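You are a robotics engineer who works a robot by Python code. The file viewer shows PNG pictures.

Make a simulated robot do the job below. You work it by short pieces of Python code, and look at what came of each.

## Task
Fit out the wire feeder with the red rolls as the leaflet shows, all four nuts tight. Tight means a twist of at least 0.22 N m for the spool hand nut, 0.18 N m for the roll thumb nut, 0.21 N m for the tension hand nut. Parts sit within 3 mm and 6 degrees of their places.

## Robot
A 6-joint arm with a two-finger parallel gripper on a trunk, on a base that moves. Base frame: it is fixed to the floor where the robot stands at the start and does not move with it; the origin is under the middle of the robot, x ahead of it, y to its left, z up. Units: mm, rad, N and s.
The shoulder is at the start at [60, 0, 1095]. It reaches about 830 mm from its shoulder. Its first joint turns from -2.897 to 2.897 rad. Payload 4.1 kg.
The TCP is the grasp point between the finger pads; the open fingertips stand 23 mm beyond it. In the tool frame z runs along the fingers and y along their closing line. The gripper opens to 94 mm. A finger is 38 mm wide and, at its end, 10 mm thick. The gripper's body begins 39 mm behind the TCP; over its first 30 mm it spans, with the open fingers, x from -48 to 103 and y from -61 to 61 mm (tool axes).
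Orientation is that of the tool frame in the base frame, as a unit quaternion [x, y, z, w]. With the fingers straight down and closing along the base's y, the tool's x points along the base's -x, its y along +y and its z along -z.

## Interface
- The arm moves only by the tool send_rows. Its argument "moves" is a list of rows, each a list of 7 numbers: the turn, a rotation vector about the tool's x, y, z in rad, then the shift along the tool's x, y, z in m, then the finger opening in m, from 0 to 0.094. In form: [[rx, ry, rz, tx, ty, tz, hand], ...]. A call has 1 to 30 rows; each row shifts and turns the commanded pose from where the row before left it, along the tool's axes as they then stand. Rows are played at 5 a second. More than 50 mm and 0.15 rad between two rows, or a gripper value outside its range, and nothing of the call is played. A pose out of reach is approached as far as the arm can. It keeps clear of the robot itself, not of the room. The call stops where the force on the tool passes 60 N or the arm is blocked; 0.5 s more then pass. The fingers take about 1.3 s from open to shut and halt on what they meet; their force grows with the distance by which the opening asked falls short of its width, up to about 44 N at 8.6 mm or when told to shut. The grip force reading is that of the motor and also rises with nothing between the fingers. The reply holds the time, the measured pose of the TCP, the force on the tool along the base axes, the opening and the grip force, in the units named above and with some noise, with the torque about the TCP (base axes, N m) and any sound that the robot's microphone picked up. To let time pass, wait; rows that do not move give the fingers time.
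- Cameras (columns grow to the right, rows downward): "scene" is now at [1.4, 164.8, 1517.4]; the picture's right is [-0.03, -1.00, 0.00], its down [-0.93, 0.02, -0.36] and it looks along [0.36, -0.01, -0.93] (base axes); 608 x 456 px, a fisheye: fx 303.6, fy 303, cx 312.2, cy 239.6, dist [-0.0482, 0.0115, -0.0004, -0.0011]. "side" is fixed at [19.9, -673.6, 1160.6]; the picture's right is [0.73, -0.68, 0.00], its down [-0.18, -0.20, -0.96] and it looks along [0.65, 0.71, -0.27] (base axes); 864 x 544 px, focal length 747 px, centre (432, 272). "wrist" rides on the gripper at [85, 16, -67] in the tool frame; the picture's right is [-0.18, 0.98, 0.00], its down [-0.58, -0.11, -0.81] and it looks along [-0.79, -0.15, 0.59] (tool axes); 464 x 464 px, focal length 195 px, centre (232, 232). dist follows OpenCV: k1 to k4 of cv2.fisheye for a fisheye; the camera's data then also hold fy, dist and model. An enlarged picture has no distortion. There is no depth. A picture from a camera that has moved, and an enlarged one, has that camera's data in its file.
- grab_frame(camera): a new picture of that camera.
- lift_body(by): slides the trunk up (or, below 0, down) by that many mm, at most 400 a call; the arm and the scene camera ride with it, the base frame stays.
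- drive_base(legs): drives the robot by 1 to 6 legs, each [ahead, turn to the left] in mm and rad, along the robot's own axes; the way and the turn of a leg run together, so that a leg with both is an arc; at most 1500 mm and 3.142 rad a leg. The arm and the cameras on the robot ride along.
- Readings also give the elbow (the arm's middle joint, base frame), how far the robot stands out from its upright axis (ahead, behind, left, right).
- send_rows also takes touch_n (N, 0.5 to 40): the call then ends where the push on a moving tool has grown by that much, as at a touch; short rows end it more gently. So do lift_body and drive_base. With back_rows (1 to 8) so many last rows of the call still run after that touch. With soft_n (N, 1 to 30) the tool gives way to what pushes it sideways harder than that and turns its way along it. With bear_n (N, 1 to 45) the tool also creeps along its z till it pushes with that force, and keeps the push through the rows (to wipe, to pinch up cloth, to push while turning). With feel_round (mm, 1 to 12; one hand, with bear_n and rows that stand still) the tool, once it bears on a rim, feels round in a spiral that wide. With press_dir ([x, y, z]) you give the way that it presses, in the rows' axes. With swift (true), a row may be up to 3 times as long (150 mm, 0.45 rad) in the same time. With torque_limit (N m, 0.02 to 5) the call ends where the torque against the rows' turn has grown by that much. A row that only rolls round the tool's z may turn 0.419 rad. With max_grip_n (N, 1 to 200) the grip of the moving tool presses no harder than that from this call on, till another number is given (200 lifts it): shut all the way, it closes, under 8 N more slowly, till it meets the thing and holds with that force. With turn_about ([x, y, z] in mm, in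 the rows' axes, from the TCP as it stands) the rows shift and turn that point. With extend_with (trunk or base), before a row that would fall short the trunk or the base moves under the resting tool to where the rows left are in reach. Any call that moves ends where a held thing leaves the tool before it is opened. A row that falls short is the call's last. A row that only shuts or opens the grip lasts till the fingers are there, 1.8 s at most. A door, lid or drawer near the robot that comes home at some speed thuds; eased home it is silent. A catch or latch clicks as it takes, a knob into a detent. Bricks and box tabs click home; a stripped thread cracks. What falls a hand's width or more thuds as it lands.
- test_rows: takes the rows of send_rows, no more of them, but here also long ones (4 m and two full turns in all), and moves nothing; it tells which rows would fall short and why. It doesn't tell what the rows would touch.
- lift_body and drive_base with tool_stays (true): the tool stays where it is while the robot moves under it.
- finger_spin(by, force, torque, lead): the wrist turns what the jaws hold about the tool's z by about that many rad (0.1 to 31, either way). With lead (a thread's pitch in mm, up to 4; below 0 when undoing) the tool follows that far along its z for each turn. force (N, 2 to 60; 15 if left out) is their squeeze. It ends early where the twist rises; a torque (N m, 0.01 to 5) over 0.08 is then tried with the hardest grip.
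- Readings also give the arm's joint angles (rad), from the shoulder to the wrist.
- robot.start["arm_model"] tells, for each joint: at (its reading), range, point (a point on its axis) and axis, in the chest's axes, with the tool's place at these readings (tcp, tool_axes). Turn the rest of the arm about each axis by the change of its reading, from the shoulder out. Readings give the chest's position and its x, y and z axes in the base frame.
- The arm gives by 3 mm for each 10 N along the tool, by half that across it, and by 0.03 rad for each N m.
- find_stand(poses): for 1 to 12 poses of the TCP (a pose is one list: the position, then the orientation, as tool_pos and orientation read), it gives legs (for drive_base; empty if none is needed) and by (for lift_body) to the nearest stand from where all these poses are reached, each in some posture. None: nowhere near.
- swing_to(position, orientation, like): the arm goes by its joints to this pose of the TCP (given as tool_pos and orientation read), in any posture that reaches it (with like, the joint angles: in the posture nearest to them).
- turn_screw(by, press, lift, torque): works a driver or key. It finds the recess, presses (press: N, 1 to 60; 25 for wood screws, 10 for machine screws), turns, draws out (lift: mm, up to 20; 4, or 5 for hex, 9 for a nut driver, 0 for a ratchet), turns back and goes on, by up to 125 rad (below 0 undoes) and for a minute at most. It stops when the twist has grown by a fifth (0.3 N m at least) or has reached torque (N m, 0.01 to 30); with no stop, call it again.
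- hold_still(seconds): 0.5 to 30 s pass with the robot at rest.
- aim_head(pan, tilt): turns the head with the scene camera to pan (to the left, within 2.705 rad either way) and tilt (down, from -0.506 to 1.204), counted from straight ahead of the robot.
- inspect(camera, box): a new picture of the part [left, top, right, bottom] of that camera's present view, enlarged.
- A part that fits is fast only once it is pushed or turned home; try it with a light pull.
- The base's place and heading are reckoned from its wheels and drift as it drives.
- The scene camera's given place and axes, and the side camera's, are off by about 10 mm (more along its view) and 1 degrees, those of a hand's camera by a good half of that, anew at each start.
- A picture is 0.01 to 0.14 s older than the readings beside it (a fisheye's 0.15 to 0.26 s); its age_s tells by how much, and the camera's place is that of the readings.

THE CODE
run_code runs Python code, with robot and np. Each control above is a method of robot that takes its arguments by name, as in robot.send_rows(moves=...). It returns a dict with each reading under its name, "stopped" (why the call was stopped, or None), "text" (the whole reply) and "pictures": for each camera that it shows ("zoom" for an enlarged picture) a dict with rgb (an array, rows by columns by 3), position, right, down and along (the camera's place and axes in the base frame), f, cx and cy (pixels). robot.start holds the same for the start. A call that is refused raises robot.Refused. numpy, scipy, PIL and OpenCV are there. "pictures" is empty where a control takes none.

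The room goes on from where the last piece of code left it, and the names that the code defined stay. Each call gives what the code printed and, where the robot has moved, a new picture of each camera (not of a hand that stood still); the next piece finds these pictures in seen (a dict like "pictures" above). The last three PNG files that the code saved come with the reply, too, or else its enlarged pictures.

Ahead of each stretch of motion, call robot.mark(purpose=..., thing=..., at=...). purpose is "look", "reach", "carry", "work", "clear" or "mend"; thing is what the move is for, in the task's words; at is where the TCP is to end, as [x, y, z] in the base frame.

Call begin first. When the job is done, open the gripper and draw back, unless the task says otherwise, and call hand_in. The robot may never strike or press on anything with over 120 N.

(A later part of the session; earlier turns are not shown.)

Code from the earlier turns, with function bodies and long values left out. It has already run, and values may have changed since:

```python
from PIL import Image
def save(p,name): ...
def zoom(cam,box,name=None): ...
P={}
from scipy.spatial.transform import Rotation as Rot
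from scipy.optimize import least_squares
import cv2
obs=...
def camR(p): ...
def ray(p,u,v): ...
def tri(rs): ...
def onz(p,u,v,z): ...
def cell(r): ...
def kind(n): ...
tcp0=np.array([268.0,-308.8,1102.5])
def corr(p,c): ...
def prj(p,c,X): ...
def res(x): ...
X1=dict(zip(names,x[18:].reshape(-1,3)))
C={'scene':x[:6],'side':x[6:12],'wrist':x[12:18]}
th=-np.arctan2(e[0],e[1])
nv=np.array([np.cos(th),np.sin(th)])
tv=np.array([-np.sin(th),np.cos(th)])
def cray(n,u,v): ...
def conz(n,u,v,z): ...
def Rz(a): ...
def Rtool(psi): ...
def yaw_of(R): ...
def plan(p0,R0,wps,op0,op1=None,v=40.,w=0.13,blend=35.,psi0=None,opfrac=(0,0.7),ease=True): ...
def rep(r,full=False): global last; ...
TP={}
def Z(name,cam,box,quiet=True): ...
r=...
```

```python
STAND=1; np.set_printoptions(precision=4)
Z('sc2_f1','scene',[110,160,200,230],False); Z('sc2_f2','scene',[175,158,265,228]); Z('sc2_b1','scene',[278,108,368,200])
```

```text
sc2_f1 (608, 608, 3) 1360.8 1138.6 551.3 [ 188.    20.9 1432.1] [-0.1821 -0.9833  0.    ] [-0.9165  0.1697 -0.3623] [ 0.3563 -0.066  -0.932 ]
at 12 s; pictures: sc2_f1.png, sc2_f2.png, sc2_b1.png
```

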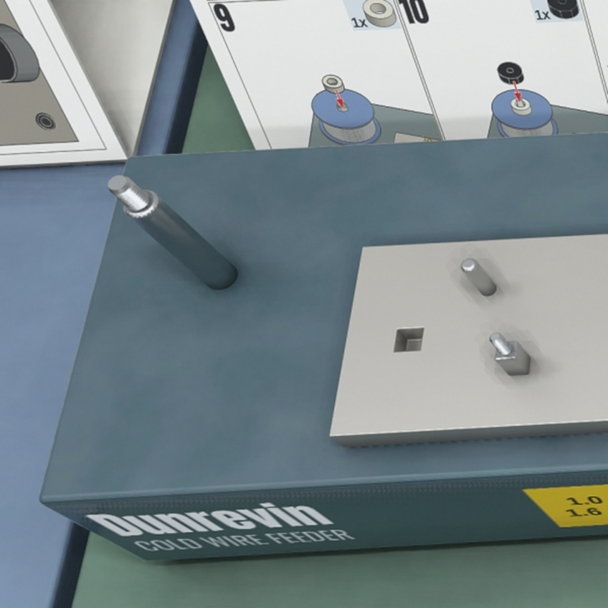

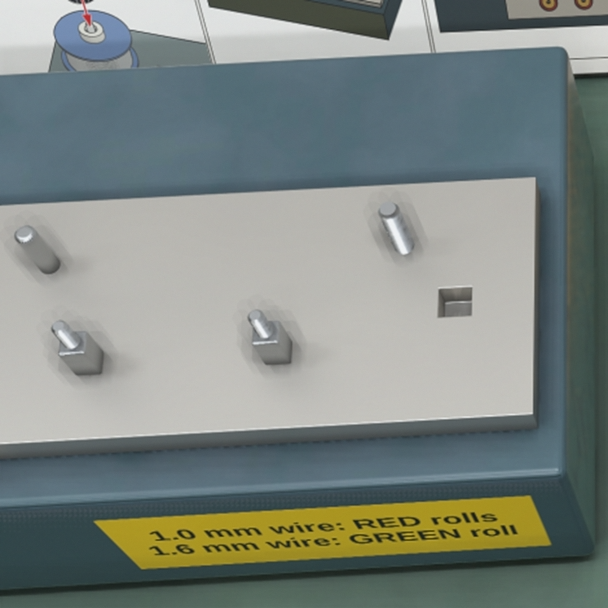

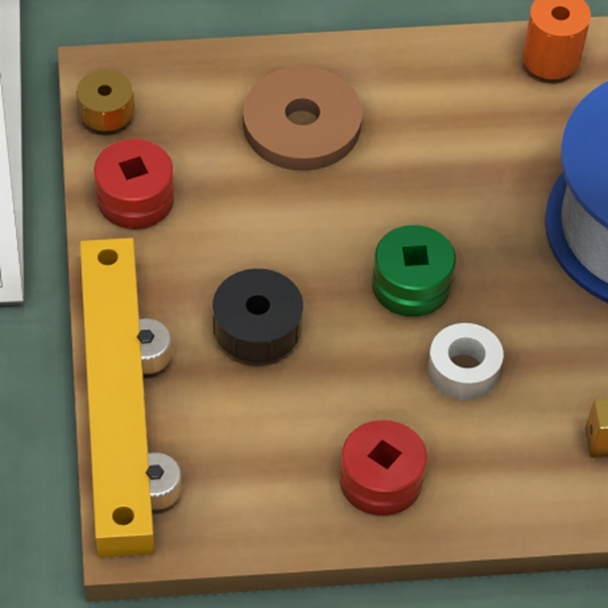

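```python
Z('sc2_b2','scene',[340,104,430,196]); Z('wr2_a','wrist',[180,45,310,180],False); Z('wr2_b','wrist',[290,0,464,174])
tp,tR,_,_=TP['wr2_a']; print(tR.T@(P['wr2_a']['position']-tp)); print(tR.T@camR(P['wr2_a']))
```

```text
wr2_a (464, 464, 3) 671.4 187.3 642.7 [ 628.  -170.7 1043.2] [ 0.9415 -0.3369 -0.001 ] [-0.1996 -0.5602  0.8039] [-0.2715 -0.7567 -0.5947]
[ 85.6547  18.0077 -66.5794]
[[-0.1825 -0.5815 -0.7927]
 [ 0.9832 -0.1092 -0.1464]
 [-0.0015 -0.8061  0.5917]]
at 12 s; pictures: sc2_b2.png, wr2_a.png, wr2_b.png
```

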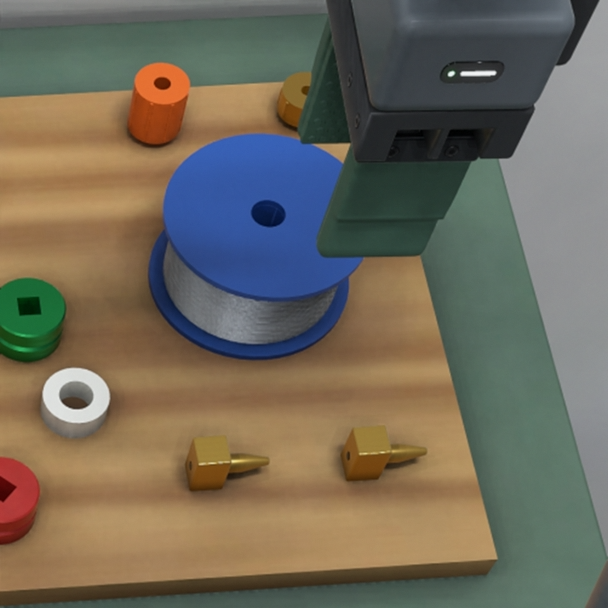

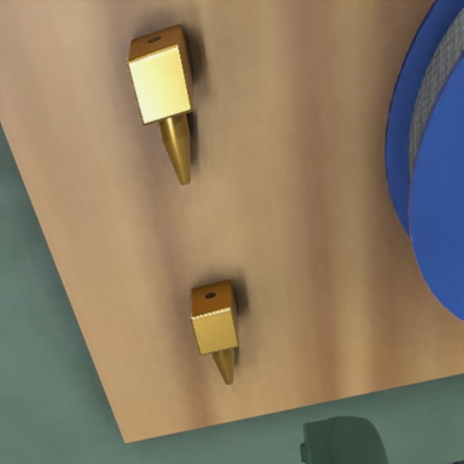

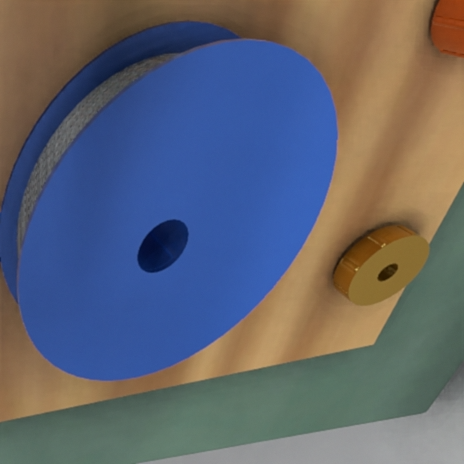

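```python
Z('si2_g','side',[505,195,665,296]); Z('sc2_g','scene',[372,80,442,150])
```

```text
at 12 s; pictures: si2_g.png, sc2_g.png
```

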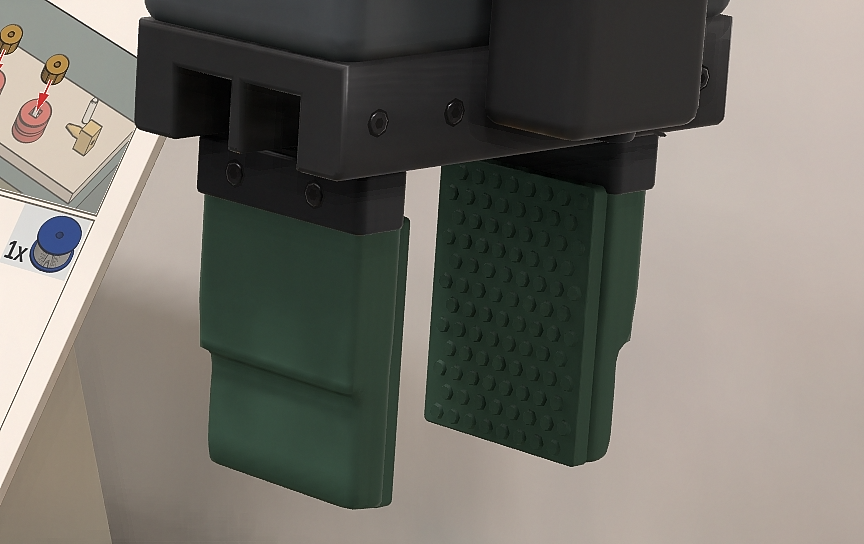

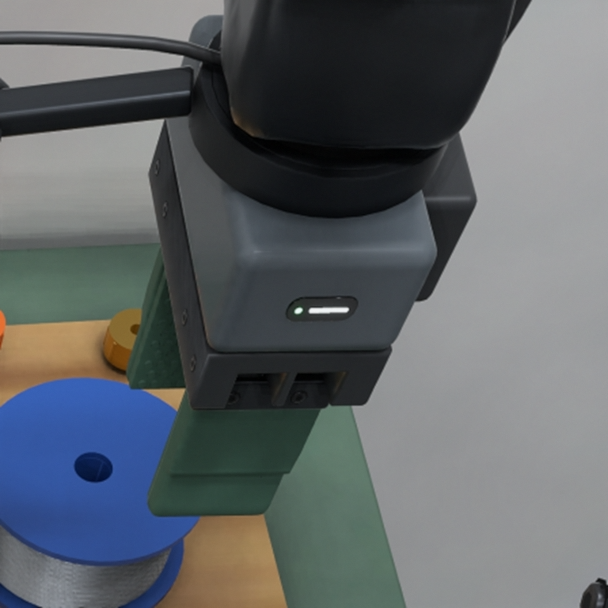

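```python
Z('wr2_s1','wrist',[60,270,160,370]); Z('wr2_s2','wrist',[275,265,375,365]); Z('wr2_f','wrist',[150,150,310,280])
```

```text
at 12 s; pictures: wr2_s1.png, wr2_s2.png, wr2_f.png
```

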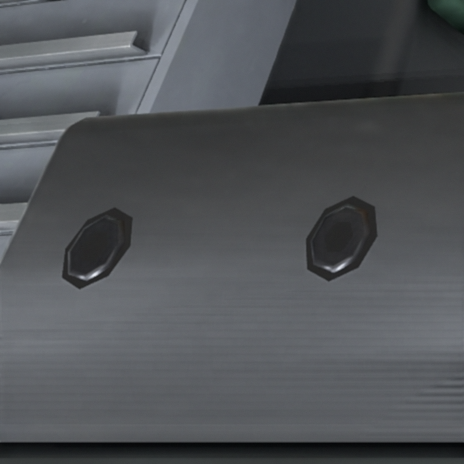

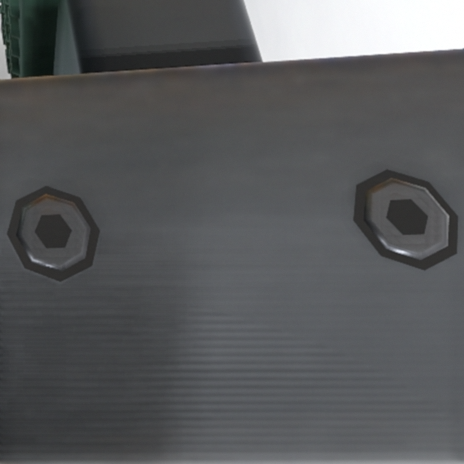

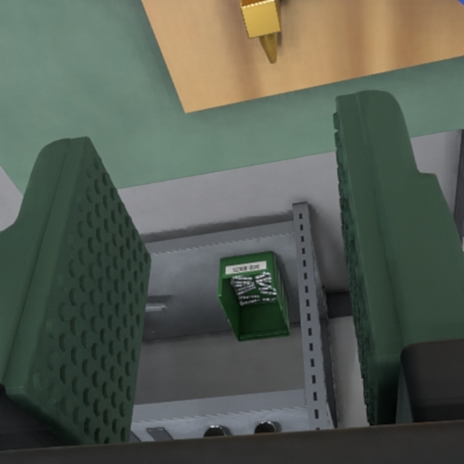

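```python
def orth(R):
    U,_,Vt=np.linalg.svd(R); return U@Vt
# tool poses are taken from the wrist camera's (noise-free) reported pose
MS=[(tcp0*0+np.array([267.6,-309.1,1102.5]),Rot.from_quat([-0.001,1,0,0]).as_matrix(),P['wr_b']),(TP['wr1_a'][0],TP['wr1_a'][1],P['wr1_a']),(TP['wr2_a'][0],TP['wr2_a'][1],P['wr2_a'])]
MS=[(p,R,np.array(c['position'],float),orth(camR(c))) for p,R,c in MS]
def mount():
    Mp=np.mean([R.T@(cp-p) for p,R,cp,cR in MS],0); MR=orth(np.mean([R.T@cR for p,R,cp,cR in MS],0)); return Mp,MR
WC={}  # picture -> (wrist cam position, axes, opening, stand)
for n in P:
    k=MS[0] if n not in TP else (MS[1] if TP[n][3]==0 else MS[2]); WC[n]=(k[2],k[3],93.8 if n not in TP else 44.2,0 if n not in TP else TP[n][3])
def Z(name,cam,box):
    P[name]=zoom(cam,box,name+'.png'); w=P[name] if cam=='wrist' else robot.grab_frame(camera='wrist')['pictures']['wrist']
    WC[name]=(np.array(w['position'],float),orth(camR(w)),last['opening'],STAND); return P[name]
Z('si2_led','side',[500,130,644,221])
add={'spin_top':[('sc2_f1',119,185.5)],'pin_top':[('sc2_f1',468,264.5),('sc2_f2',23.5,234)],'sh1_top':[('sc2_f1',495,338),('sc2_f2',58.5,326.5)],
'sh2_top':[('sc2_f2',255,316)],'stud_top':[('sc2_f2',388.5,211)],'pl_FL':[('sc2_f1',330.5,435.5)],'pl_BL':[('sc2_f1',362.5,246.5)],'pl_FR':[('sc2_f2',533.5,414)],'pl_BR':[('sc2_f2',536,177.5)],
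'sock2':[('sc2_f2',455,302)],'sock1':[('sc_f1',338.3,319.7),('sc2_f1',409,339.5)],
'arm_h1':[('sc2_b1',123,515.5)],'arm_h2':[('sc2_b1',107.5,257)],'redA':[('sc2_b1',384.5,454.5)],'redB':[('sc2_b1',133,167.5)],'nutA':[('sc2_b1',104.7,90.5)],'nutB':[('wr2_b',388,272.5)],
'orange':[('sc2_b1',560.5,13),('sc2_b2',162.5,83)],'black':[('sc2_b1',258,304.5)],'green':[('sc2_b1',415,256)],'white':[('sc2_b1',466.5,352)],'brown':[('sc2_b1',302.5,111.5)],
'spool':[('sc2_b2',268.5,213),('wr2_b',163,246)],'bd_FL':[('sc2_b1',85,586)],'bd_BL':[('sc2_b1',58,46.5)],'bd_FR':[('sc2_b2',496.5,559),('wr2_a',125.5,443)],'bd_BR':[('wr2_b',374,345)]}
for k,v in add.items(): obs[k]=obs.get(k,[])+v
obs['g1']=[('si_b3',204,177),('sc2_b2',211.5,449),('wr2_a',160,85),('sc_b2',235.5,438)]
obs['g2']=[('si_b3',534,346),('sc2_b2',371.5,438.5),('wr2_a',214.5,331),('sc_b2',370,446.5)]
obs['g1n']=[('si_b3',320,299),('sc2_b2',269,461.5),('wr2_a',185.5,183)]; obs['g2n']=[('si_b3',669,482),('sc2_b2',426,451),('wr2_a',229,383)]
for k in ('spin_bot',): obs[k]+=[('sc2_f1',222,275)]
tobs=[('si_g',183,93,('rs',1,2)),('si_g',229,94,('rs',1,1)),('si_g',354,97,('rs',1,-1)),('si_g',412,98,('rs',1,-2)),
('si1_g',341,96,('rs',-1,-2)),('si1_g',430,92,('rs',-1,-1)),('si1_g',718,79,('rs',-1,2)),('si2_g',378,123,('rs',-1,-2)),('si2_g',454,112,('rs',-1,-1)),
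('wr2_s1',97.5,248,('rs',1,-2)),('wr2_s1',342,238.5,('rs',1,-1)),('wr2_s2',54,233,('rs',1,1)),('wr2_s2',406,219.5,('rs',1,2)),
('si_g',567,191,('fs',1,-1)),('si_g',654,188,('fs',-1,-1)),('si1_g',236,178,('fs',1,-1)),('si1_g',301,186,('fs',-1,-1)),('si2_g',235,173,('fs',1,-1)),('si2_g',314,195,('fs',-1,-1)),
('wr2_f',89,137,('pc',1,-1)),('wr2_f',152,258,('pc',-1,-1)),('wr2_f',336,95,('pc',1,1)),
('wr_fl',293,45,('pc',1,-1)),('wr_fl',393,177,('pc',-1,-1)),('wr_fr',79,32,('pc',1,1)),
('si_g2',100,357,('pc',1,1)),('si_g2',321,331,('pc',-1,1)),('si1_g',503,467,('pc',1,1)),('si1_g',629,487,('pc',-1,1)),('si1_g',413,513,('pc',-1,-1)),
('si2_g',424,421,('pc',1,1)),('si2_g',577,467,('pc',-1,1)),('si2_g',392,505,('pc',-1,-1)),('sc2_g',128,388,('pc',1,1)),('sc1_g',156,391,('pc',1,1)),
('sc1_g',304,324.5,('led',)),('sc2_g',298,310.5,('led',)),('si_0',374,19,('led',))]
```

```text
at 12 s; pictures: si2_led.png
```

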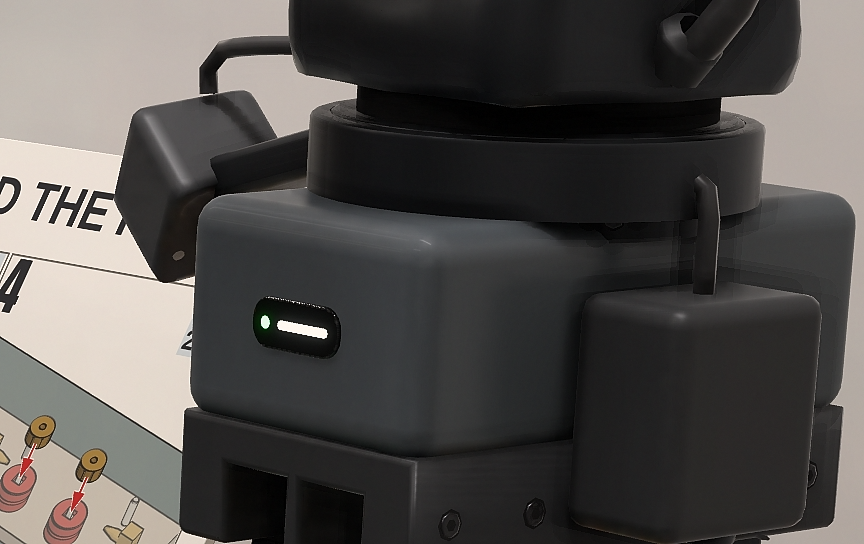

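```python
tobs.append(('si2_led',265,322,('led',)))
REF=1
G={'scene':np.zeros(6),'side':np.zeros(6),'wrist':np.zeros(6),'st0':np.zeros(3),'dM':np.zeros(3),'rs':np.array([22,20,35,-50.]),'fs':np.array([9,14,-33.]),'pc':np.array([18.5,0.7,23]),'led':np.array([8,-52,-78.])}
def stT(G,st):
    if st==REF: return np.eye(3),np.zeros(3)
    s=G['st%d'%st]; R=Rz(s[2]); c=np.array([160,-140,0.]); return R,c-R@c+np.array([s[0],s[1],0])
CR={}
def campose(G,n):
    p=P[n]; k=kind(n); c=G[k]
    if n not in CR or CR[n][0] is not p: CR[n]=(p,orth(camR(p)))
    R=CR[n][1]; o=np.array(p['position'],float)+R@c[:3]; R=R@Rot.from_rotvec(c[3:]).as_matrix()
    Rs,ts=stT(G,0 if k=='side' else WC[n][3]); return Rs@o+ts,Rs@R
def toolpose(G,n):
    cp,cR,op,st=WC[n]; R=cR@MR.T; p=cp-R@(Mp+G['dM']); Rs,ts=stT(G,st); return Rs@p+ts,Rs@R
def tfeat(G,f,op):
    if f[0]=='rs': g=G['rs']; return np.array([f[1]*g[0],np.sign(f[2])*g[abs(f[2])],g[3]])
    if f[0]=='fs': g=G['fs']; return np.array([f[1]*g[0],f[2]*(op/2+g[1]),g[2]])
    if f[0]=='pc': g=G['pc']; return np.array([f[1]*g[0],f[2]*(op/2+g[1]),g[2]])
    return G[f[0]]
def pj(n,X,G_=None,cp=None):
    o,R=cp if cp is not None else campose(G if G_ is None else G_,n); p=P[n]; q=(np.asarray(X,float)-o)@R
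    return np.stack([p['f']*q[...,0]/q[...,2]+p['cx'],p['f']*q[...,1]/q[...,2]+p['cy']],-1)
def cray(n,u,v):
    p=P[n]; o,R=campose(G,n); d=R@np.array([(u-p['cx'])/p['f'],(v-p['cy'])/p['f'],1]); return o,d/np.linalg.norm(d)
def ctri(L): return tri([cray(*l) for l in L])
LEVEL=[['pl_FL','pl_BL','pl_FR','pl_BR','sock2','sock1'],['bd_FL','bd_FR','bd_BL','bd_BR'],['redA','redB','green'],['g1','g2'],['nutA','nutB'],['arm_h1','arm_h2'],['sh1_top','sh2_top']]
WEAK={'tb_FL':3,'spin_bot':3,'lf_BR':3,'lf_TR':3,'g1n':2.5,'g2n':2.5}
X={}
def BA(verbose=True,thr=1.6):
    global Mp,MR,G,X,SD
    Mp,MR=mount(); names=list(obs); gk=list(G); sz=[len(G[k]) for k in gk]; ng=sum(sz)
    for k in names:
        if k not in X: X[k]=X1[k] if k in X1 else ctri(obs[k])[0]
    pics=sorted({o[0] for v in obs.values() for o in v}|{o[0] for o in tobs})
    def unp(x):
        g={};i=0
        for k,s_ in zip(gk,sz): g[k]=x[i:i+s_]; i+=s_
        return g,dict(zip(names,x[ng:].reshape(-1,3)))
    def rs_(x,lab=None):
        g,XX=unp(x); cps={n:campose(g,n) for n in pics}; tps={n:toolpose(g,n) for n in {o[0] for o in tobs}}; r=[]
        for k in names:
            for n,u,v in obs[k]:
                e=pj(n,XX[k],cp=cps[n])-(u,v); dist=np.linalg.norm(XX[k]-cps[n][0]); sg=np.hypot(0.6,0.12*P[n]['f']/dist)*WEAK.get(k,1); r.append(e/sg)
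                if lab is not None and np.linalg.norm(e/sg)>thr: lab.append((k,n,np.round(e,1).tolist()))
        for n,u,v,f in tobs:
            p,R=tps[n]; Xw=p+R@tfeat(g,f,WC[n][2]); e=pj(n,Xw,cp=cps[n])-(u,v); dist=np.linalg.norm(Xw-cps[n][0]); sg=np.hypot(0.8,(0.35 if f[0]=='pc' else 0.12)*P[n]['f']/dist); r.append(e/sg)
            if lab is not None and np.linalg.norm(e/sg)>thr: lab.append((f,n,np.round(e,1).tolist()))
        for c,s_ in (('scene',1),('side',1),('wrist',.55)): r.append(g[c][:3]/(7*s_)); r.append(g[c][3:]/(0.011*s_))
        for k in gk:
            if k.startswith('st'): r.append(g[k]/[15,15,0.04])
        r.append(g['dM']/(0.6/np.sqrt(len(MS)))); r.append((g['pc']-[18.7,0.7,23])/[0.5,0.7,0.3])
        for grp in LEVEL:
            z=np.array([XX[k][2] for k in grp]); r.append((z-z.mean())/0.1)
        r.append((XX['spin_top']-XX['spin_bot'])[:2]/0.1)
        return np.concatenate(r)
    x0=np.concatenate([G[k] for k in gk]+[X[k] for k in names])
    s=least_squares(rs_,x0,loss='soft_l1',x_scale='jac',max_nfev=25); G,X=unp(s.x); sd=np.sqrt(np.diag(np.linalg.inv(s.jac.T@s.jac))); SG,SD=unp(sd)
    lab=[]; rs_(s.x,lab)
    if verbose:
        print('cost',s.cost,len(s.fun),'Mp',Mp)
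        for k in gk: print(k,np.round(G[k],4).tolist(),'+-',np.round(SG[k],4).tolist())
        for l in lab: print(l)
def table():
    global th,nv,tv,thb
    e=X['bd_FL']-X['bd_FR']+X['bd_BL']-X['bd_BR']; thb=-np.arctan2(e[0],e[1]); e=X['pl_FL']-X['pl_FR']+X['pl_BL']-X['pl_BR']; th=-np.arctan2(e[0],e[1]); print('th board',thb,'plate',th)
    nv=np.array([np.cos(th),np.sin(th),0]); tv=np.array([-np.sin(th),np.cos(th),0])
    for k in X: print(k,np.round(X[k],2).tolist(),'nt',round(X[k]@nv,2),round(X[k]@tv,2),np.round(SD[k],1).tolist())
import time; t0=time.time(); BA(); print(time.time()-t0); table()
```

```text
cost 540.4831755199561 396 Mp [ 84.689   17.4799 -67.0949]
scene [0.8021, -0.9383, -3.6819, 0.0027, 0.0019, -0.0022] +- [2.1583, 1.8895, 2.3366, 0.0016, 0.0018, 0.0023]
side [-3.5255, -0.4341, 3.9173, 0.0011, -0.0086, -0.0054] +- [1.3366, 1.9624, 1.5663, 0.0007, 0.0021, 0.0012]
wrist [0.4836, -1.7266, 3.6564, 0.0055, -0.0049, -0.0022] +- [0.6918, 1.635, 1.3808, 0.0011, 0.0018, 0.0015]
st0 [-0.4703, -0.8972, -0.0038] +- [0.7521, 0.7611, 0.0008]
dM [-0.4441, 0.4349, 0.417] +- [0.5857, 0.5305, 0.6698]
rs [26.7677, 21.997, 40.0147, -50.1682] +- [0.3094, 0.1982, 0.3291, 1.9267]
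fs [10.0471, 15.204, -34.4822] +- [0.1628, 0.4316, 1.9269]
pc [19.5311, 1.1661, 21.8927] +- [0.2773, 0.2189, 1.9162]
led [9.0405, -45.1658, -76.2651] +- [0.7561, 0.7827, 1.9441]
('spin_top', 'sc_f1', [1.4, -1.5])
('spin_top', 'si_f1', [7.3, -0.3])
('spin_top', 'sc2_f1', [4.5, -0.0])
('pin_top', 'sc_f1', [-1.0, -0.5])
('pin_top', 'sc_f2', [-1.0, -0.7])
('pin_top', 'sc2_f1', [1.5, 1.8])
('pin_top', 'sc2_f2', [2.3, 2.0])
('sh1_top', 'sc_f1', [-1.2, -1.2])
('sh1_top', 'sc_f2', [-1.1, -1.1])
('sh1_top', 'sc2_f1', [1.6, 0.8])
('sh1_top', 'sc2_f2', [1.8, 2.1])
('sh2_top', 'sc_f2', [-1.3, -1.1])
('sh2_top', 'sc2_f2', [1.1, 0.6])
('stud_top', 'sc_f2', [0.1, -1.4])
('stud_top', 'si_f1', [-0.1, 2.9])
('stud_top', 'wr_f', [0.9, 4.0])
('pl_FL', 'sc_f1', [-3.7, -0.2])
('pl_FL', 'sc2_f1', [0.2, 2.0])
('pl_BL', 'sc_f1', [-2.6, 0.7])
('pl_BL', 'si_f1', [2.9, -2.2])
('pl_BL', 'sc2_f1', [0.3, 5.1])
('pl_FR', 'si_f2', [-0.4, 3.5])
('pl_BR', 'wr_f', [-0.1, 1.5])
('pl_BR', 'sc2_f2', [-1.6, 0.6])
('sock2', 'wr_f', [-0.5, 1.7])
('arm_h1', 'sc_b1', [1.1, 0.2])
('arm_h1', 'wr_f', [0.4, 1.0])
('arm_h2', 'sc_b1', [2.3, 0.4])
('arm_h2', 'si_b1', [0.1, -1.9])
('redA', 'sc_b1', [-0.3, -1.3])
('redA', 'si_b1', [0.0, 1.4])
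('redA', 'wr1_a', [-3.0, -0.2])
('redA', 'wr1_b', [-4.3, 0.0])
('redA', 'sc2_b1', [-4.3, -3.1])
('redB', 'sc_b1', [2.0, 0.2])
('redB', 'sc2_b1', [-0.4, 1.7])
('nutA', 'sc_b1', [3.1, 0.4])
('nutA', 'si_b2', [0.2, -2.0])
('nutA', 'sc2_b1', [-0.5, 2.1])
('nutB', 'sc_b2', [1.7, 0.3])
('nutB', 'wr_b', [1.2, -1.2])
('nutB', 'wr1_a', [-7.1, 1.9])
('nutB', 'wr2_b', [-0.0, -7.7])
('orange', 'si_b4', [2.5, 0.7])
('orange', 'wr_b', [1.1, -0.9])
('orange', 'wr1_a', [-6.1, -0.7])
('orange', 'sc2_b1', [-6.2, -0.2])
('orange', 'sc2_b2', [-5.3, -0.0])
('black', 'sc_b1', [-0.4, -1.5])
('black', 'si_b1', [-0.7, -3.8])
('black', 'wr1_b', [-8.1, -0.1])
('black', 'sc2_b1', [-4.6, -1.6])
('green', 'sc_b1', [-0.1, -1.1])
('green', 'wr_b', [2.4, -0.0])
('green', 'wr1_a', [-5.7, -0.3])
('green', 'wr1_b', [-6.6, 0.1])
('green', 'sc2_b1', [-4.1, -2.3])
('white', 'sc_b1', [-0.7, -1.3])
('white', 'wr_b', [2.5, 0.6])
('white', 'wr1_a', [-4.1, -0.1])
('white', 'wr1_b', [-3.8, 0.2])
('white', 'sc2_b1', [-4.8, -1.6])
('brown', 'si_b2', [1.5, 0.0])
('brown', 'wr_b', [1.1, -0.9])
('brown', 'sc2_b1', [-4.8, 0.4])
('spool', 'sc_b2', [4.1, 0.6])
('spool', 'wr1_a', [-7.6, 2.9])
('spool', 'sc2_b2', [-1.2, 0.6])
('spool', 'wr2_b', [1.8, -5.2])
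('g1', 'sc2_b2', [2.2, 0.1])
('g1', 'wr2_a', [3.4, -3.0])
('g1', 'sc_b2', [4.6, 2.2])
('g2', 'wr2_a', [3.4, -2.7])
('g2', 'sc_b2', [4.7, 1.7])
('bd_FL', 'sc_b1', [3.3, -0.2])
('bd_FL', 'si_b1', [-1.0, 1.9])
('bd_FL', 'wr_f', [2.4, 1.4])
('bd_FL', 'sc2_b1', [-0.1, -1.5])
('bd_BR', 'sc_b2', [1.1, 0.2])
('bd_BR', 'si_b4', [0.4, -4.1])
('bd_BR', 'wr_b', [0.9, -0.5])
('bd_BR', 'wr2_b', [-0.2, -6.5])
('bd_BL', 'sc_b1', [3.7, -0.8])
('bd_BL', 'si_b2', [-0.3, -4.5])
('bd_BL', 'sc2_b1', [0.0, 3.3])
('bd_FR', 'sc_b2', [4.0, 3.3])
('bd_FR', 'wr_b', [0.6, -3.4])
('bd_FR', 'si_0', [0.0, 1.5])
('bd_FR', 'wr2_a', [0.9, -2.5])
('spin_bot', 'sc_f1', [1.8, -2.9])
('spin_bot', 'si_f1', [9.5, -1.0])
('spin_bot', 'sc2_f1', [4.2, 1.7])
('sock1', 'sc_f1', [-2.1, -2.0])
(('rs', 1, 2), 'si_g', [-3.2, 0.8])
(('rs', 1, 1), 'si_g', [-2.8, 0.8])
(('rs', 1, -2), 'si_g', [-1.5, 0.7])
(('rs', -1, -2), 'si1_g', [-2.0, -0.2])
(('rs', -1, 2), 'si1_g', [7.7, -3.1])
(('rs', -1, -2), 'si2_g', [-5.6, 0.4])
(('rs', -1, -1), 'si2_g', [-2.8, -0.2])
(('fs', 1, -1), 'si_g', [-0.2, 2.1])
(('fs', 1, -1), 'si1_g', [2.3, -1.6])
(('fs', 1, -1), 'si2_g', [-4.5, 0.3])
(('fs', -1, -1), 'si2_g', [-4.0, -0.0])
(('pc', -1, -1), 'wr2_f', [-1.6, 6.0])
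(('pc', 1, 1), 'wr2_f', [0.2, 3.3])
(('pc', -1, -1), 'wr_fl', [1.1, 4.8])
(('pc', 1, 1), 'wr_fr', [-5.7, 4.4])
(('pc', 1, 1), 'si_g2', [0.8, 6.1])
(('pc', -1, 1), 'si_g2', [10.8, 3.0])
(('pc', 1, 1), 'si1_g', [4.8, -5.1])
(('pc', -1, 1), 'si1_g', [4.7, 0.3])
(('pc', -1, -1), 'si1_g', [2.9, 2.3])
(('pc', -1, 1), 'si2_g', [2.2, 3.6])
(('pc', -1, -1), 'si2_g', [-1.8, 6.7])
(('pc', 1, 1), 'sc2_g', [12.3, 6.5])
(('pc', 1, 1), 'sc1_g', [9.0, 1.6])
(('led',), 'sc2_g', [3.5, 4.5])
(('led',), 'si_0', [-7.9, 1.1])
38.628730058670044
th board -0.10269384438510164 plate -0.1099291791006404
spin_top [646.23, 405.17, 917.82] nt 597.88 473.62 [2.2, 2.1, 2.0]
pin_top [605.03, 268.68, 876.52] nt 571.9 333.43 [1.8, 1.7, 2.0]
sh1_top [558.36, 253.9, 882.42] nt 527.14 313.62 [1.8, 1.7, 2.0]
sh2_top [550.65, 183.63, 882.43] nt 527.18 242.94 [1.6, 1.6, 2.0]
stud_top [589.84, 133.23, 878.99] nt 571.66 197.14 [1.5, 1.4, 2.1]
pl_FL [536.91, 343.48, 854.54] nt 495.98 400.31 [2.0, 1.9, 2.0]
pl_BL [639.81, 330.98, 854.49] nt 599.64 399.18 [2.1, 1.9, 2.0]
pl_FR [508.5, 91.85, 854.52] nt 495.35 147.08 [1.4, 1.4, 2.0]
pl_BR [612.75, 80.07, 854.46] nt 600.27 146.81 [1.3, 1.3, 2.0]
sock2 [561.71, 116.42, 854.53] nt 545.55 177.34 [1.4, 1.4, 2.0]
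arm_h1 [591.74, -7.89, 787.45] nt 589.03 57.08 [1.1, 1.1, 2.1]
arm_h2 [725.83, -22.18, 787.42] nt 723.88 57.59 [1.1, 1.1, 2.1]
redA [600.61, -121.15, 791.2] nt 610.27 -54.53 [0.9, 0.9, 2.0]
redB [770.06, -41.29, 791.21] nt 769.94 43.45 [1.1, 1.1, 2.0]
nutA [821.06, -35.76, 787.24] nt 820.03 54.53 [1.2, 1.2, 2.0]
nutB [812.38, -331.18, 787.24] nt 843.81 -240.06 [0.6, 0.9, 2.0]
orange [818.67, -251.57, 799.99] nt 841.32 -160.24 [0.9, 1.0, 2.1]
black [687.74, -82.29, 789.61] nt 692.62 -6.34 [1.0, 1.0, 2.2]
green [700.43, -156.77, 791.17] nt 713.4 -78.98 [0.8, 0.9, 2.0]
white [650.99, -169.73, 783.02] nt 665.68 -97.29 [0.8, 0.9, 2.0]
brown [801.99, -125.39, 777.97] nt 810.91 -36.65 [1.0, 1.1, 2.0]
spool [711.68, -276.04, 817.25] nt 737.67 -196.29 [0.8, 0.8, 2.0]
g1 [600.31, -224.45, 794.69] nt 621.31 -157.24 [0.7, 0.7, 2.0]
g2 [592.9, -299.08, 794.67] nt 622.14 -232.23 [0.6, 0.6, 2.0]
bd_FL [570.44, 12.8, 771.43] nt 565.59 75.3 [1.2, 1.2, 2.1]
bd_BR [831.52, -377.89, 771.43] nt 867.96 -284.39 [0.6, 0.9, 2.1]
bd_BL [867.19, -19.1, 771.39] nt 864.05 76.16 [1.2, 1.2, 2.1]
bd_FR [531.89, -348.59, 771.5] nt 566.92 -288.13 [0.5, 0.6, 2.1]
tb_FL [495.85, 526.63, 757.48] nt 435.08 577.85 [3.3, 4.5, 3.2]
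spin_bot [646.26, 405.14, 842.54] nt 597.92 473.59 [2.2, 2.1, 2.2]
lf_TR [881.59, 1.36, 1022.27] nt 876.12 98.07 [3.7, 2.1, 2.9]
lf_BR [728.17, 19.36, 769.87] nt 721.65 99.13 [2.7, 2.2, 2.7]
sock1 [584.11, 307.3, 854.38] nt 546.87 369.53 [1.9, 1.9, 2.0]
g1n [596.33, -253.67, 783.76] nt 620.56 -186.71 [0.6, 0.7, 2.1]
g2n [588.72, -328.4, 783.98] nt 621.19 -261.84 [0.6, 0.6, 2.1]
at 12 s; pictures: none, as the robot has not moved
```

```python
def BA(verbose=True,thr=1.8,iters=12):
    global Mp,MR,G,X,SD
    Mp,MR=mount(); names=list(obs); gk=list(G); sz=[len(G[k]) for k in gk]; ng=sum(sz); idx={k:i for i,k in enumerate(names)}
    for k in names:
        if k not in X: X[k]=ctri(obs[k])[0]
    pics=sorted({o[0] for v in obs.values() for o in v}|{o[0] for o in tobs}); pi={n:i for i,n in enumerate(pics)}
    O=[(k,)+o for k in names for o in obs[k]]; ok=np.array([idx[o[0]] for o in O]); AO=[o[1:4] for o in O]+[o[:3] for o in tobs]
    op_=np.array([pi[o[0]] for o in AO]); uv=np.array([o[1:3] for o in AO],float); K=np.array([[P[n]['f'],P[n]['cx'],P[n]['cy']] for n in pics])[op_]
    labs=[(o[0],o[1]) for o in O]+[(o[3],o[0]) for o in tobs]
    mm=np.array([0.12]*len(O)+[0.35 if o[3][0]=='pc' else 0.12 for o in tobs]); wk=np.array([WEAK.get(o[0],1)*WEAKP.get(o[1],1) for o in O]+[WEAKP.get(o[0],1) for o in tobs])
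    def unp(x):
        g={};i=0
        for k,s_ in zip(gk,sz): g[k]=x[i:i+s_]; i+=s_
        return g,x[ng:].reshape(-1,3)
    def geo(g):
        cps=[campose(g,n) for n in pics]; tps={n:toolpose(g,n) for n in {o[0] for o in tobs}}
        return np.array([c[0] for c in cps])[op_],np.array([c[1] for c in cps])[op_],np.array([tps[n][0]+tps[n][1]@tfeat(g,f,WC[n][2]) for n,u,v,f in tobs])
    def rs_(x,ge=None,sg=None):
        g,XX=unp(x); o,R,T=geo(g) if ge is None else ge
        d=np.vstack([XX[ok],T])-o; q=np.einsum('ni,nij->nj',d,R); e=K[:,:1]*q[:,:2]/q[:,2:]+K[:,1:]-uv
        if sg is None: return e,np.hypot(0.6,mm*K[:,0]/np.linalg.norm(d,axis=1))*wk
        r=[(e/sg[:,None]).ravel()]
        for c,s_ in (('scene',1),('side',1),('wrist',.55)): r.append(g[c][:3]/(7*s_)); r.append(g[c][3:]/(0.011*s_))
        for k in gk:
            if k.startswith('st'): r.append(g[k]/[15,15,0.04])
        r.append(g['dM']/(0.6/np.sqrt(len(MS)))); r.append((g['pc']-[18.7,0.7,23])/[0.5,0.7,0.3])
        for grp in LEVEL:
            z=XX[[idx[k] for k in grp],2]; r.append((z-z.mean())/0.1)
        r.append((XX[idx['spin_top']]-XX[idx['spin_bot']])[:2]/0.1)
        for k,ax,val,s_ in FIX: r.append([(XX[idx[k],ax]-val)/s_])
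        return np.concatenate(r)
    x=np.concatenate([G[k] for k in gk]+[X[k] for k in names])
    for it in range(iters):
        e,sg=rs_(x); m=np.linalg.norm(e,axis=1)/sg; sgw=sg*(1+(m/2)**2)**0.5 if it>1 else sg
        ge=geo(unp(x)[0]); r0=rs_(x,ge,sgw); J=np.zeros((len(r0),len(x)))
        for j in range(len(x)):
            xx=x.copy(); xx[j]+=1e-5; J[:,j]=(rs_(xx,None if j<ng else ge,sgw)-r0)/1e-5
        H=J.T@J; dx=-np.linalg.solve(H,J.T@r0); x=x+dx
        if it>3 and np.abs(dx).max()<0.01: break
    G,XX=unp(x); X=dict(zip(names,XX)); SG,S_=unp(np.sqrt(np.diag(np.linalg.inv(H)))); SD=dict(zip(names,S_)); e,sg=rs_(x); m=np.linalg.norm(e,axis=1)/sg
    if verbose:
        print('it',it,'rms',np.sqrt((m**2).mean()/2),len(m),'Mp',Mp)
        for k in gk: print(k,np.round(G[k],4).tolist(),'+-',np.round(SG[k],4).tolist())
        for l,e_,m_ in zip(labs,e,m):
            if m_>thr: print(l,np.round(e_,1).tolist(),round(m_,1))
WEAKP={}; FIX=[]
t0=time.time(); BA(); print(time.time()-t0); table()
```

```text
it 11 rms 1.2812944643068749 173 Mp [ 84.689   17.4799 -67.0949]
scene [5.4942, 5.3257, 3.9472, 0.0126, 0.002, -0.0035] +- [0.9953, 0.8312, 0.9233, 0.0006, 0.0008, 0.0012]
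side [-4.3844, 2.8764, 3.1557, 0.0042, -0.0052, -0.0113] +- [0.7099, 0.5262, 0.8525, 0.0004, 0.0011, 0.0005]
wrist [1.7427, -2.7705, 6.379, 0.0015, -0.0077, -0.0006] +- [0.3595, 0.4311, 0.4936, 0.0005, 0.001, 0.0009]
st0 [-4.251, -0.2135, -0.0092] +- [0.3158, 0.4054, 0.0004]
dM [-0.4045, -0.5712, 0.0667] +- [0.2952, 0.2697, 0.3442]
rs [25.9873, 21.668, 39.4651, -48.5102] +- [0.1484, 0.1073, 0.1478, 0.3535]
fs [10.1262, 15.812, -33.0635] +- [0.1266, 0.2056, 0.351]
pc [18.8382, 0.7614, 22.9499] +- [0.1474, 0.1485, 0.2986]
led [7.3043, -48.3626, -75.786] +- [0.2814, 0.3121, 0.3755]
('spin_top', 'sc2_f1') [0.1, -2.1] 3.3
('stud_top', 'si_f1') [-1.1, 4.7] 6.1
('pl_BL', 'si_f1') [4.4, -2.4] 6.7
('pl_BL', 'sc2_f1') [0.5, 1.3] 2.2
('pl_BR', 'wr_f') [-1.3, -0.6] 2.2
('sock2', 'wr_f') [-1.4, -1.2] 3.0
('arm_h1', 'wr_f') [-1.4, -0.3] 2.3
('redA', 'sc2_b1') [-1.6, -0.3] 2.4
('nutB', 'wr1_a') [1.7, 0.9] 3.1
('orange', 'wr1_a') [1.3, 0.2] 2.1
('orange', 'sc2_b1') [-0.2, 1.4] 2.2
('orange', 'sc2_b2') [0.2, 1.5] 2.3
('black', 'wr1_b') [-1.6, 0.1] 2.5
('white', 'wr1_b') [0.9, 1.1] 2.3
('white', 'sc2_b1') [-0.7, 1.2] 2.1
('spool', 'sc2_b2') [-0.2, 1.5] 2.4
('g1', 'sc2_b2') [0.8, 1.7] 2.9
('g2', 'sc2_b2') [0.2, 2.2] 3.4
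('bd_FL', 'sc_b1') [2.2, -0.4] 3.4
('bd_BR', 'si_b4') [1.3, -0.8] 2.1
('bd_BL', 'sc2_b1') [0.9, 2.3] 3.9
(('rs', -1, -1), 'si1_g') [2.2, 1.4] 2.8
(('rs', -1, 2), 'si1_g') [3.5, 1.7] 4.3
(('rs', -1, -2), 'si2_g') [-1.6, 3.2] 3.8
(('rs', -1, -1), 'si2_g') [-1.2, 3.4] 4.0
(('fs', 1, -1), 'si1_g') [0.6, -1.6] 1.9
(('fs', 1, -1), 'si2_g') [-3.1, 2.6] 4.5
(('fs', -1, -1), 'si2_g') [-2.1, 2.4] 3.5
(('pc', 1, -1), 'wr2_f') [-2.2, -3.1] 2.0
(('pc', 1, 1), 'si1_g') [3.6, -5.0] 3.2
(('pc', -1, 1), 'si2_g') [-3.8, 2.6] 2.4
(('pc', 1, 1), 'sc2_g') [4.1, 2.1] 4.2
(('pc', 1, 1), 'sc1_g') [1.9, -2.1] 2.9
(('led',), 'sc1_g') [-2.7, -5.2] 8.5
(('led',), 'si_0') [-1.5, -1.1] 2.9
2.6944093704223633
th board -0.10361745605857507 plate -0.11467771932105597
spin_top [643.17, 398.15, 917.74] nt 593.39 469.13 [1.1, 1.1, 0.6]
pin_top [603.15, 261.77, 876.23] nt 569.23 329.07 [0.9, 0.9, 0.6]
sh1_top [556.26, 247.03, 881.98] nt 524.34 309.05 [0.9, 0.9, 0.5]
sh2_top [548.31, 177.24, 882.02] nt 524.43 238.81 [0.8, 0.8, 0.5]
stud_top [587.27, 127.27, 878.6] nt 568.85 193.63 [0.8, 0.8, 0.6]
pl_FL [534.99, 334.71, 854.82] nt 493.17 393.73 [1.0, 1.0, 0.5]
pl_BL [638.61, 322.81, 854.83] nt 597.48 393.76 [1.1, 1.0, 0.5]
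pl_FR [506.07, 86.14, 854.84] nt 492.89 143.48 [0.7, 0.7, 0.5]
pl_BR [610.26, 74.23, 854.8] nt 597.76 143.57 [0.7, 0.7, 0.5]
sock2 [559.3, 110.36, 854.83] nt 543.0 173.63 [0.7, 0.7, 0.5]
arm_h1 [590.14, -12.64, 787.59] nt 587.71 54.97 [0.6, 0.6, 0.6]
arm_h2 [724.76, -27.1, 787.56] nt 723.1 56.01 [0.6, 0.6, 0.6]
redA [597.84, -125.86, 791.71] nt 608.32 -56.62 [0.5, 0.4, 0.5]
redB [769.08, -46.3, 791.71] nt 769.33 42.01 [0.6, 0.6, 0.5]
nutA [820.64, -40.77, 787.76] nt 819.92 53.4 [0.7, 0.6, 0.6]
nutB [811.0, -336.06, 787.81] nt 844.13 -241.05 [0.4, 0.4, 0.6]
orange [815.02, -256.86, 802.01] nt 839.06 -161.92 [0.5, 0.4, 0.6]
black [685.49, -87.95, 789.66] nt 691.05 -8.93 [0.5, 0.5, 0.6]
green [697.78, -161.96, 791.75] nt 711.73 -81.05 [0.4, 0.4, 0.5]
white [648.03, -174.69, 783.81] nt 663.77 -99.39 [0.4, 0.4, 0.6]
brown [799.39, -131.24, 779.74] nt 809.16 -38.91 [0.6, 0.5, 0.6]
spool [710.46, -279.58, 817.09] nt 737.79 -196.45 [0.3, 0.3, 0.5]
g1 [599.57, -227.2, 793.74] nt 621.63 -157.1 [0.3, 0.3, 0.5]
g2 [591.79, -301.87, 793.72] nt 622.44 -232.17 [0.3, 0.3, 0.5]
bd_FL [569.13, 7.98, 771.48] nt 564.48 73.05 [0.6, 0.6, 0.6]
bd_BR [830.33, -383.15, 771.48] nt 868.72 -285.62 [0.4, 0.4, 0.6]
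bd_BL [867.4, -24.27, 771.42] nt 864.48 75.14 [0.7, 0.7, 0.6]
bd_FR [531.56, -350.88, 771.48] nt 568.22 -287.75 [0.3, 0.3, 0.6]
tb_FL [497.1, 519.04, 756.53] nt 434.44 572.51 [2.6, 4.2, 2.5]
spin_bot [643.17, 398.15, 842.87] nt 593.39 469.13 [1.1, 1.1, 0.8]
lf_TR [876.98, -5.29, 1023.79] nt 871.83 95.1 [3.6, 1.7, 2.1]
lf_BR [726.14, 13.09, 771.07] nt 719.87 96.1 [2.5, 2.0, 1.9]
sock1 [581.05, 299.41, 854.82] nt 542.98 363.93 [1.0, 1.0, 0.5]
g1n [596.19, -256.19, 782.44] nt 621.58 -186.29 [0.5, 0.4, 0.7]
g2n [588.37, -330.93, 782.56] nt 622.37 -261.43 [0.5, 0.4, 0.7]
at 12 s; pictures: none, as the robot has not moved
```

```python
def settle(s=0.5,show=True):
    r=robot.hold_still(seconds=s)
    if show: rep(r)
    else:
        global last; last=r
    w=robot.grab_frame(camera='wrist')['pictures']['wrist']
    MS.append((np.array(r['tool_pos'],float),Rot.from_quat(r['orientation']).as_matrix(),np.array(w['position'],float),orth(camR(w))))
    return r
settle(0.8); print(MS[-1][2],MS[2][2])
from scipy.ndimage import gaussian_filter
def shift(a,b):
    A=np.asarray(P[a]['rgb'],np.float32).mean(2); B=np.asarray(P[b]['rgb'],np.float32).mean(2)
    W=np.eye(2,3,dtype=np.float32); cv2.findTransformECC(A,B,W,cv2.MOTION_TRANSLATION,(3,100,1e-6),None,5); return W[:,2]
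for old,cam,box in [('sc2_f1','scene',[110,160,200,230]),('sc2_f2','scene',[175,158,265,228]),('sc2_b1','scene',[278,108,368,200]),('sc2_g','scene',[372,80,442,150]),('wr2_a','wrist',[180,45,310,180]),('wr2_b','wrist',[290,0,464,174]),('si2_g','side',[505,195,665,296])]:
    p=zoom(cam,box); P['tmp']=p; print(old,shift(old,'tmp'),p['position']-P[old]['position'],Rot.from_matrix(orth(camR(p))@orth(camR(P[old])).T).as_rotvec(),p['age_s'],P[old]['age_s'])
Image.fromarray(P['si2_g']['rgb']).save('a.png')
```

```text
t 13.2 pos [599.0, -251.0, 975.7] psi -1.7308 zax [-0.0011, 0.0043] F [1.4, 1.3, 0.4] T [-0.07, -0.01, 0.01] op 44.2 0.0 stopped None
[ 626.5 -170.7 1044.4] [ 628.  -170.7 1043.2]
sc2_f1 [0.919  1.2365] [0.  0.1 0. ] [-0.0001 -0.      0.    ] 0.177 0.18
sc2_f2 [0.5488 1.6098] [0.  0.1 0. ] [-0.0001 -0.      0.    ] 0.177 0.18
sc2_b1 [0.0363 1.6811] [0.  0.1 0. ] [-0.0001 -0.      0.    ] 0.177 0.18
sc2_g [-1.9269  5.1397] [0.  0.1 0. ] [-0.0001 -0.      0.    ] 0.177 0.18
wr2_a [0.8236 1.3685] [-1.5  0.   1.2] [ 0.0003 -0.0007 -0.0007] 0.097 0.099
wr2_b [2.2866 1.1483] [-1.5  0.   1.2] [ 0.0003 -0.0007 -0.0007] 0.097 0.099
si2_g [-0.8944  4.715 ] [0. 0. 0.] [0. 0. 0.] 0.103 0.106
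at 13 s; pictures: scene, wrist, side, a.png
```

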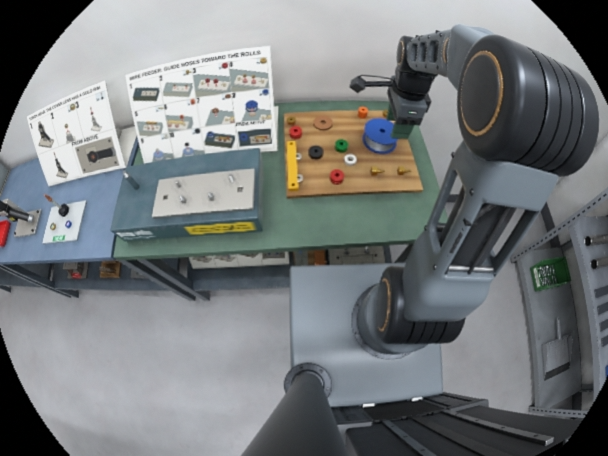

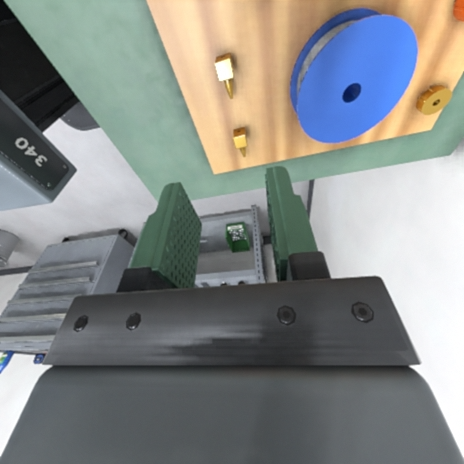

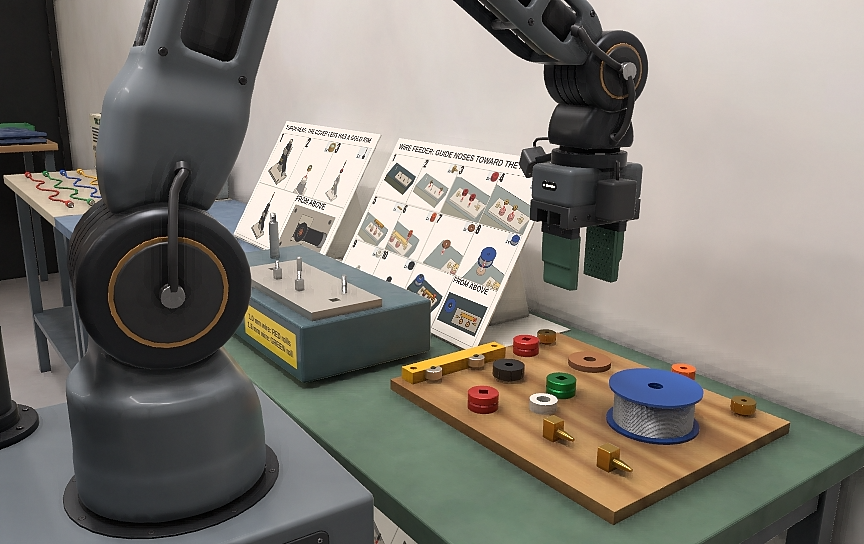

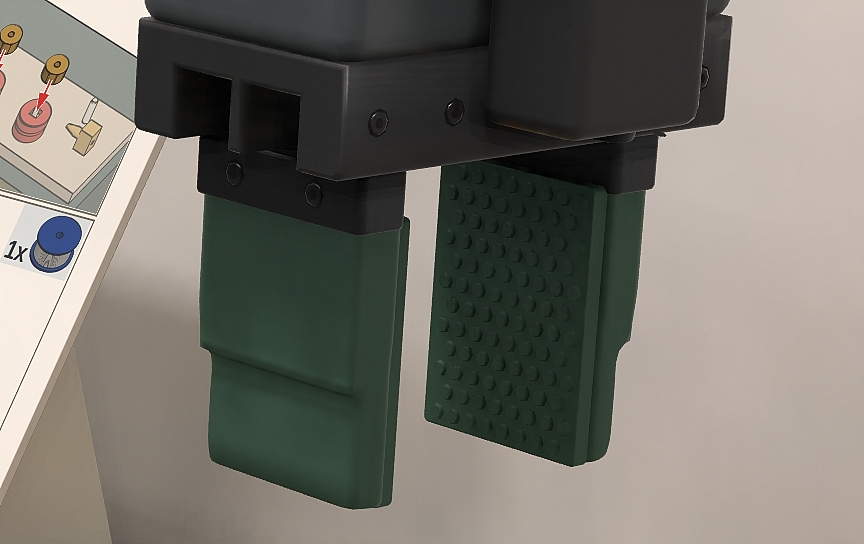

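```python
P['ref_si']=zoom('side',[505,195,665,296]); P['ref_wr']=zoom('wrist',[180,45,310,180])
A=[]
for i in range(6):
    r=robot.hold_still(seconds=0.5); last=r
    P['tmp']=zoom('side',[505,195,665,296]); s1=shift('ref_si','tmp'); P['tmp']=w=zoom('wrist',[180,45,310,180]); s2=shift('ref_wr','tmp')
    MS.append((np.array(r['tool_pos'],float),Rot.from_quat(r['orientation']).as_matrix(),np.array(w['position'],float),orth(camR(w))))
    print(r['tool_pos'],r['orientation'],w['position'],w['right'],r['joint angles'],r['chest position'],s1.round(2),s2.round(2),r['wrist_force'])
Image.fromarray(P['tmp']['rgb']).save('a.png')
```

```text
[599.0, -251.0, 975.7] [0.761, 0.648, 0.001, -0.002] [ 626.6 -170.7 1044.4] [ 0.9413 -0.3377 -0.0004] [0.103, 0.18, 0.0, 1.983, 0.003, 0.981, 1.466] [159.2, -142.8, 1009.2] [0.1  0.03] [-0.11 -0.04] [-0.3, -0.5, 0.4]
[599.0, -251.0, 975.7] [0.761, 0.648, 0.001, -0.002] [ 626.5 -170.7 1044.4] [ 0.9413 -0.3377 -0.0004] [0.103, 0.18, 0.0, 1.983, 0.003, 0.981, 1.466] [159.2, -142.8, 1009.2] [0.07 0.06] [-0.11 -0.05] [0.9, 0.0, -0.3]
[599.0, -251.0, 975.7] [0.761, 0.648, 0.001, -0.002] [ 626.5 -170.7 1044.4] [ 0.9413 -0.3377 -0.0005] [0.103, 0.18, 0.0, 1.983, 0.003, 0.981, 1.466] [159.2, -142.8, 1009.2] [0.06 0.15] [-0.07  0.01] [-0.2, 0.4, -0.7]
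[599.0, -251.0, 975.7] [0.761, 0.648, 0.001, -0.002] [ 626.5 -170.7 1044.3] [ 0.9413 -0.3377 -0.0005] [0.103, 0.18, 0.0, 1.983, 0.003, 0.981, 1.466] [159.2, -142.8, 1009.2] [0.05 0.17] [-0.08  0.03] [-0.5, -0.3, -0.1]
[599.0, -251.0, 975.7] [0.761, 0.648, 0.001, -0.002] [ 626.5 -170.7 1044.3] [ 0.9413 -0.3377 -0.0005] [0.103, 0.18, 0.0, 1.983, 0.003, 0.981, 1.466] [159.2, -142.8, 1009.2] [0.04 0.21] [-0.12  0.08] [-0.7, 0.5, 0.6]
[599.0, -251.0, 975.7] [0.761, 0.648, 0.001, -0.002] [ 626.6 -170.7 1044.3] [ 0.9413 -0.3377 -0.0004] [0.103, 0.18, 0.0, 1.983, 0.003, 0.981, 1.466] [159.2, -142.8, 1009.2] [0.04 0.19] [-0.12  0.07] [-1.0, 0.4, 0.1]
at 16 s; pictures: scene, wrist, side, a.png
```

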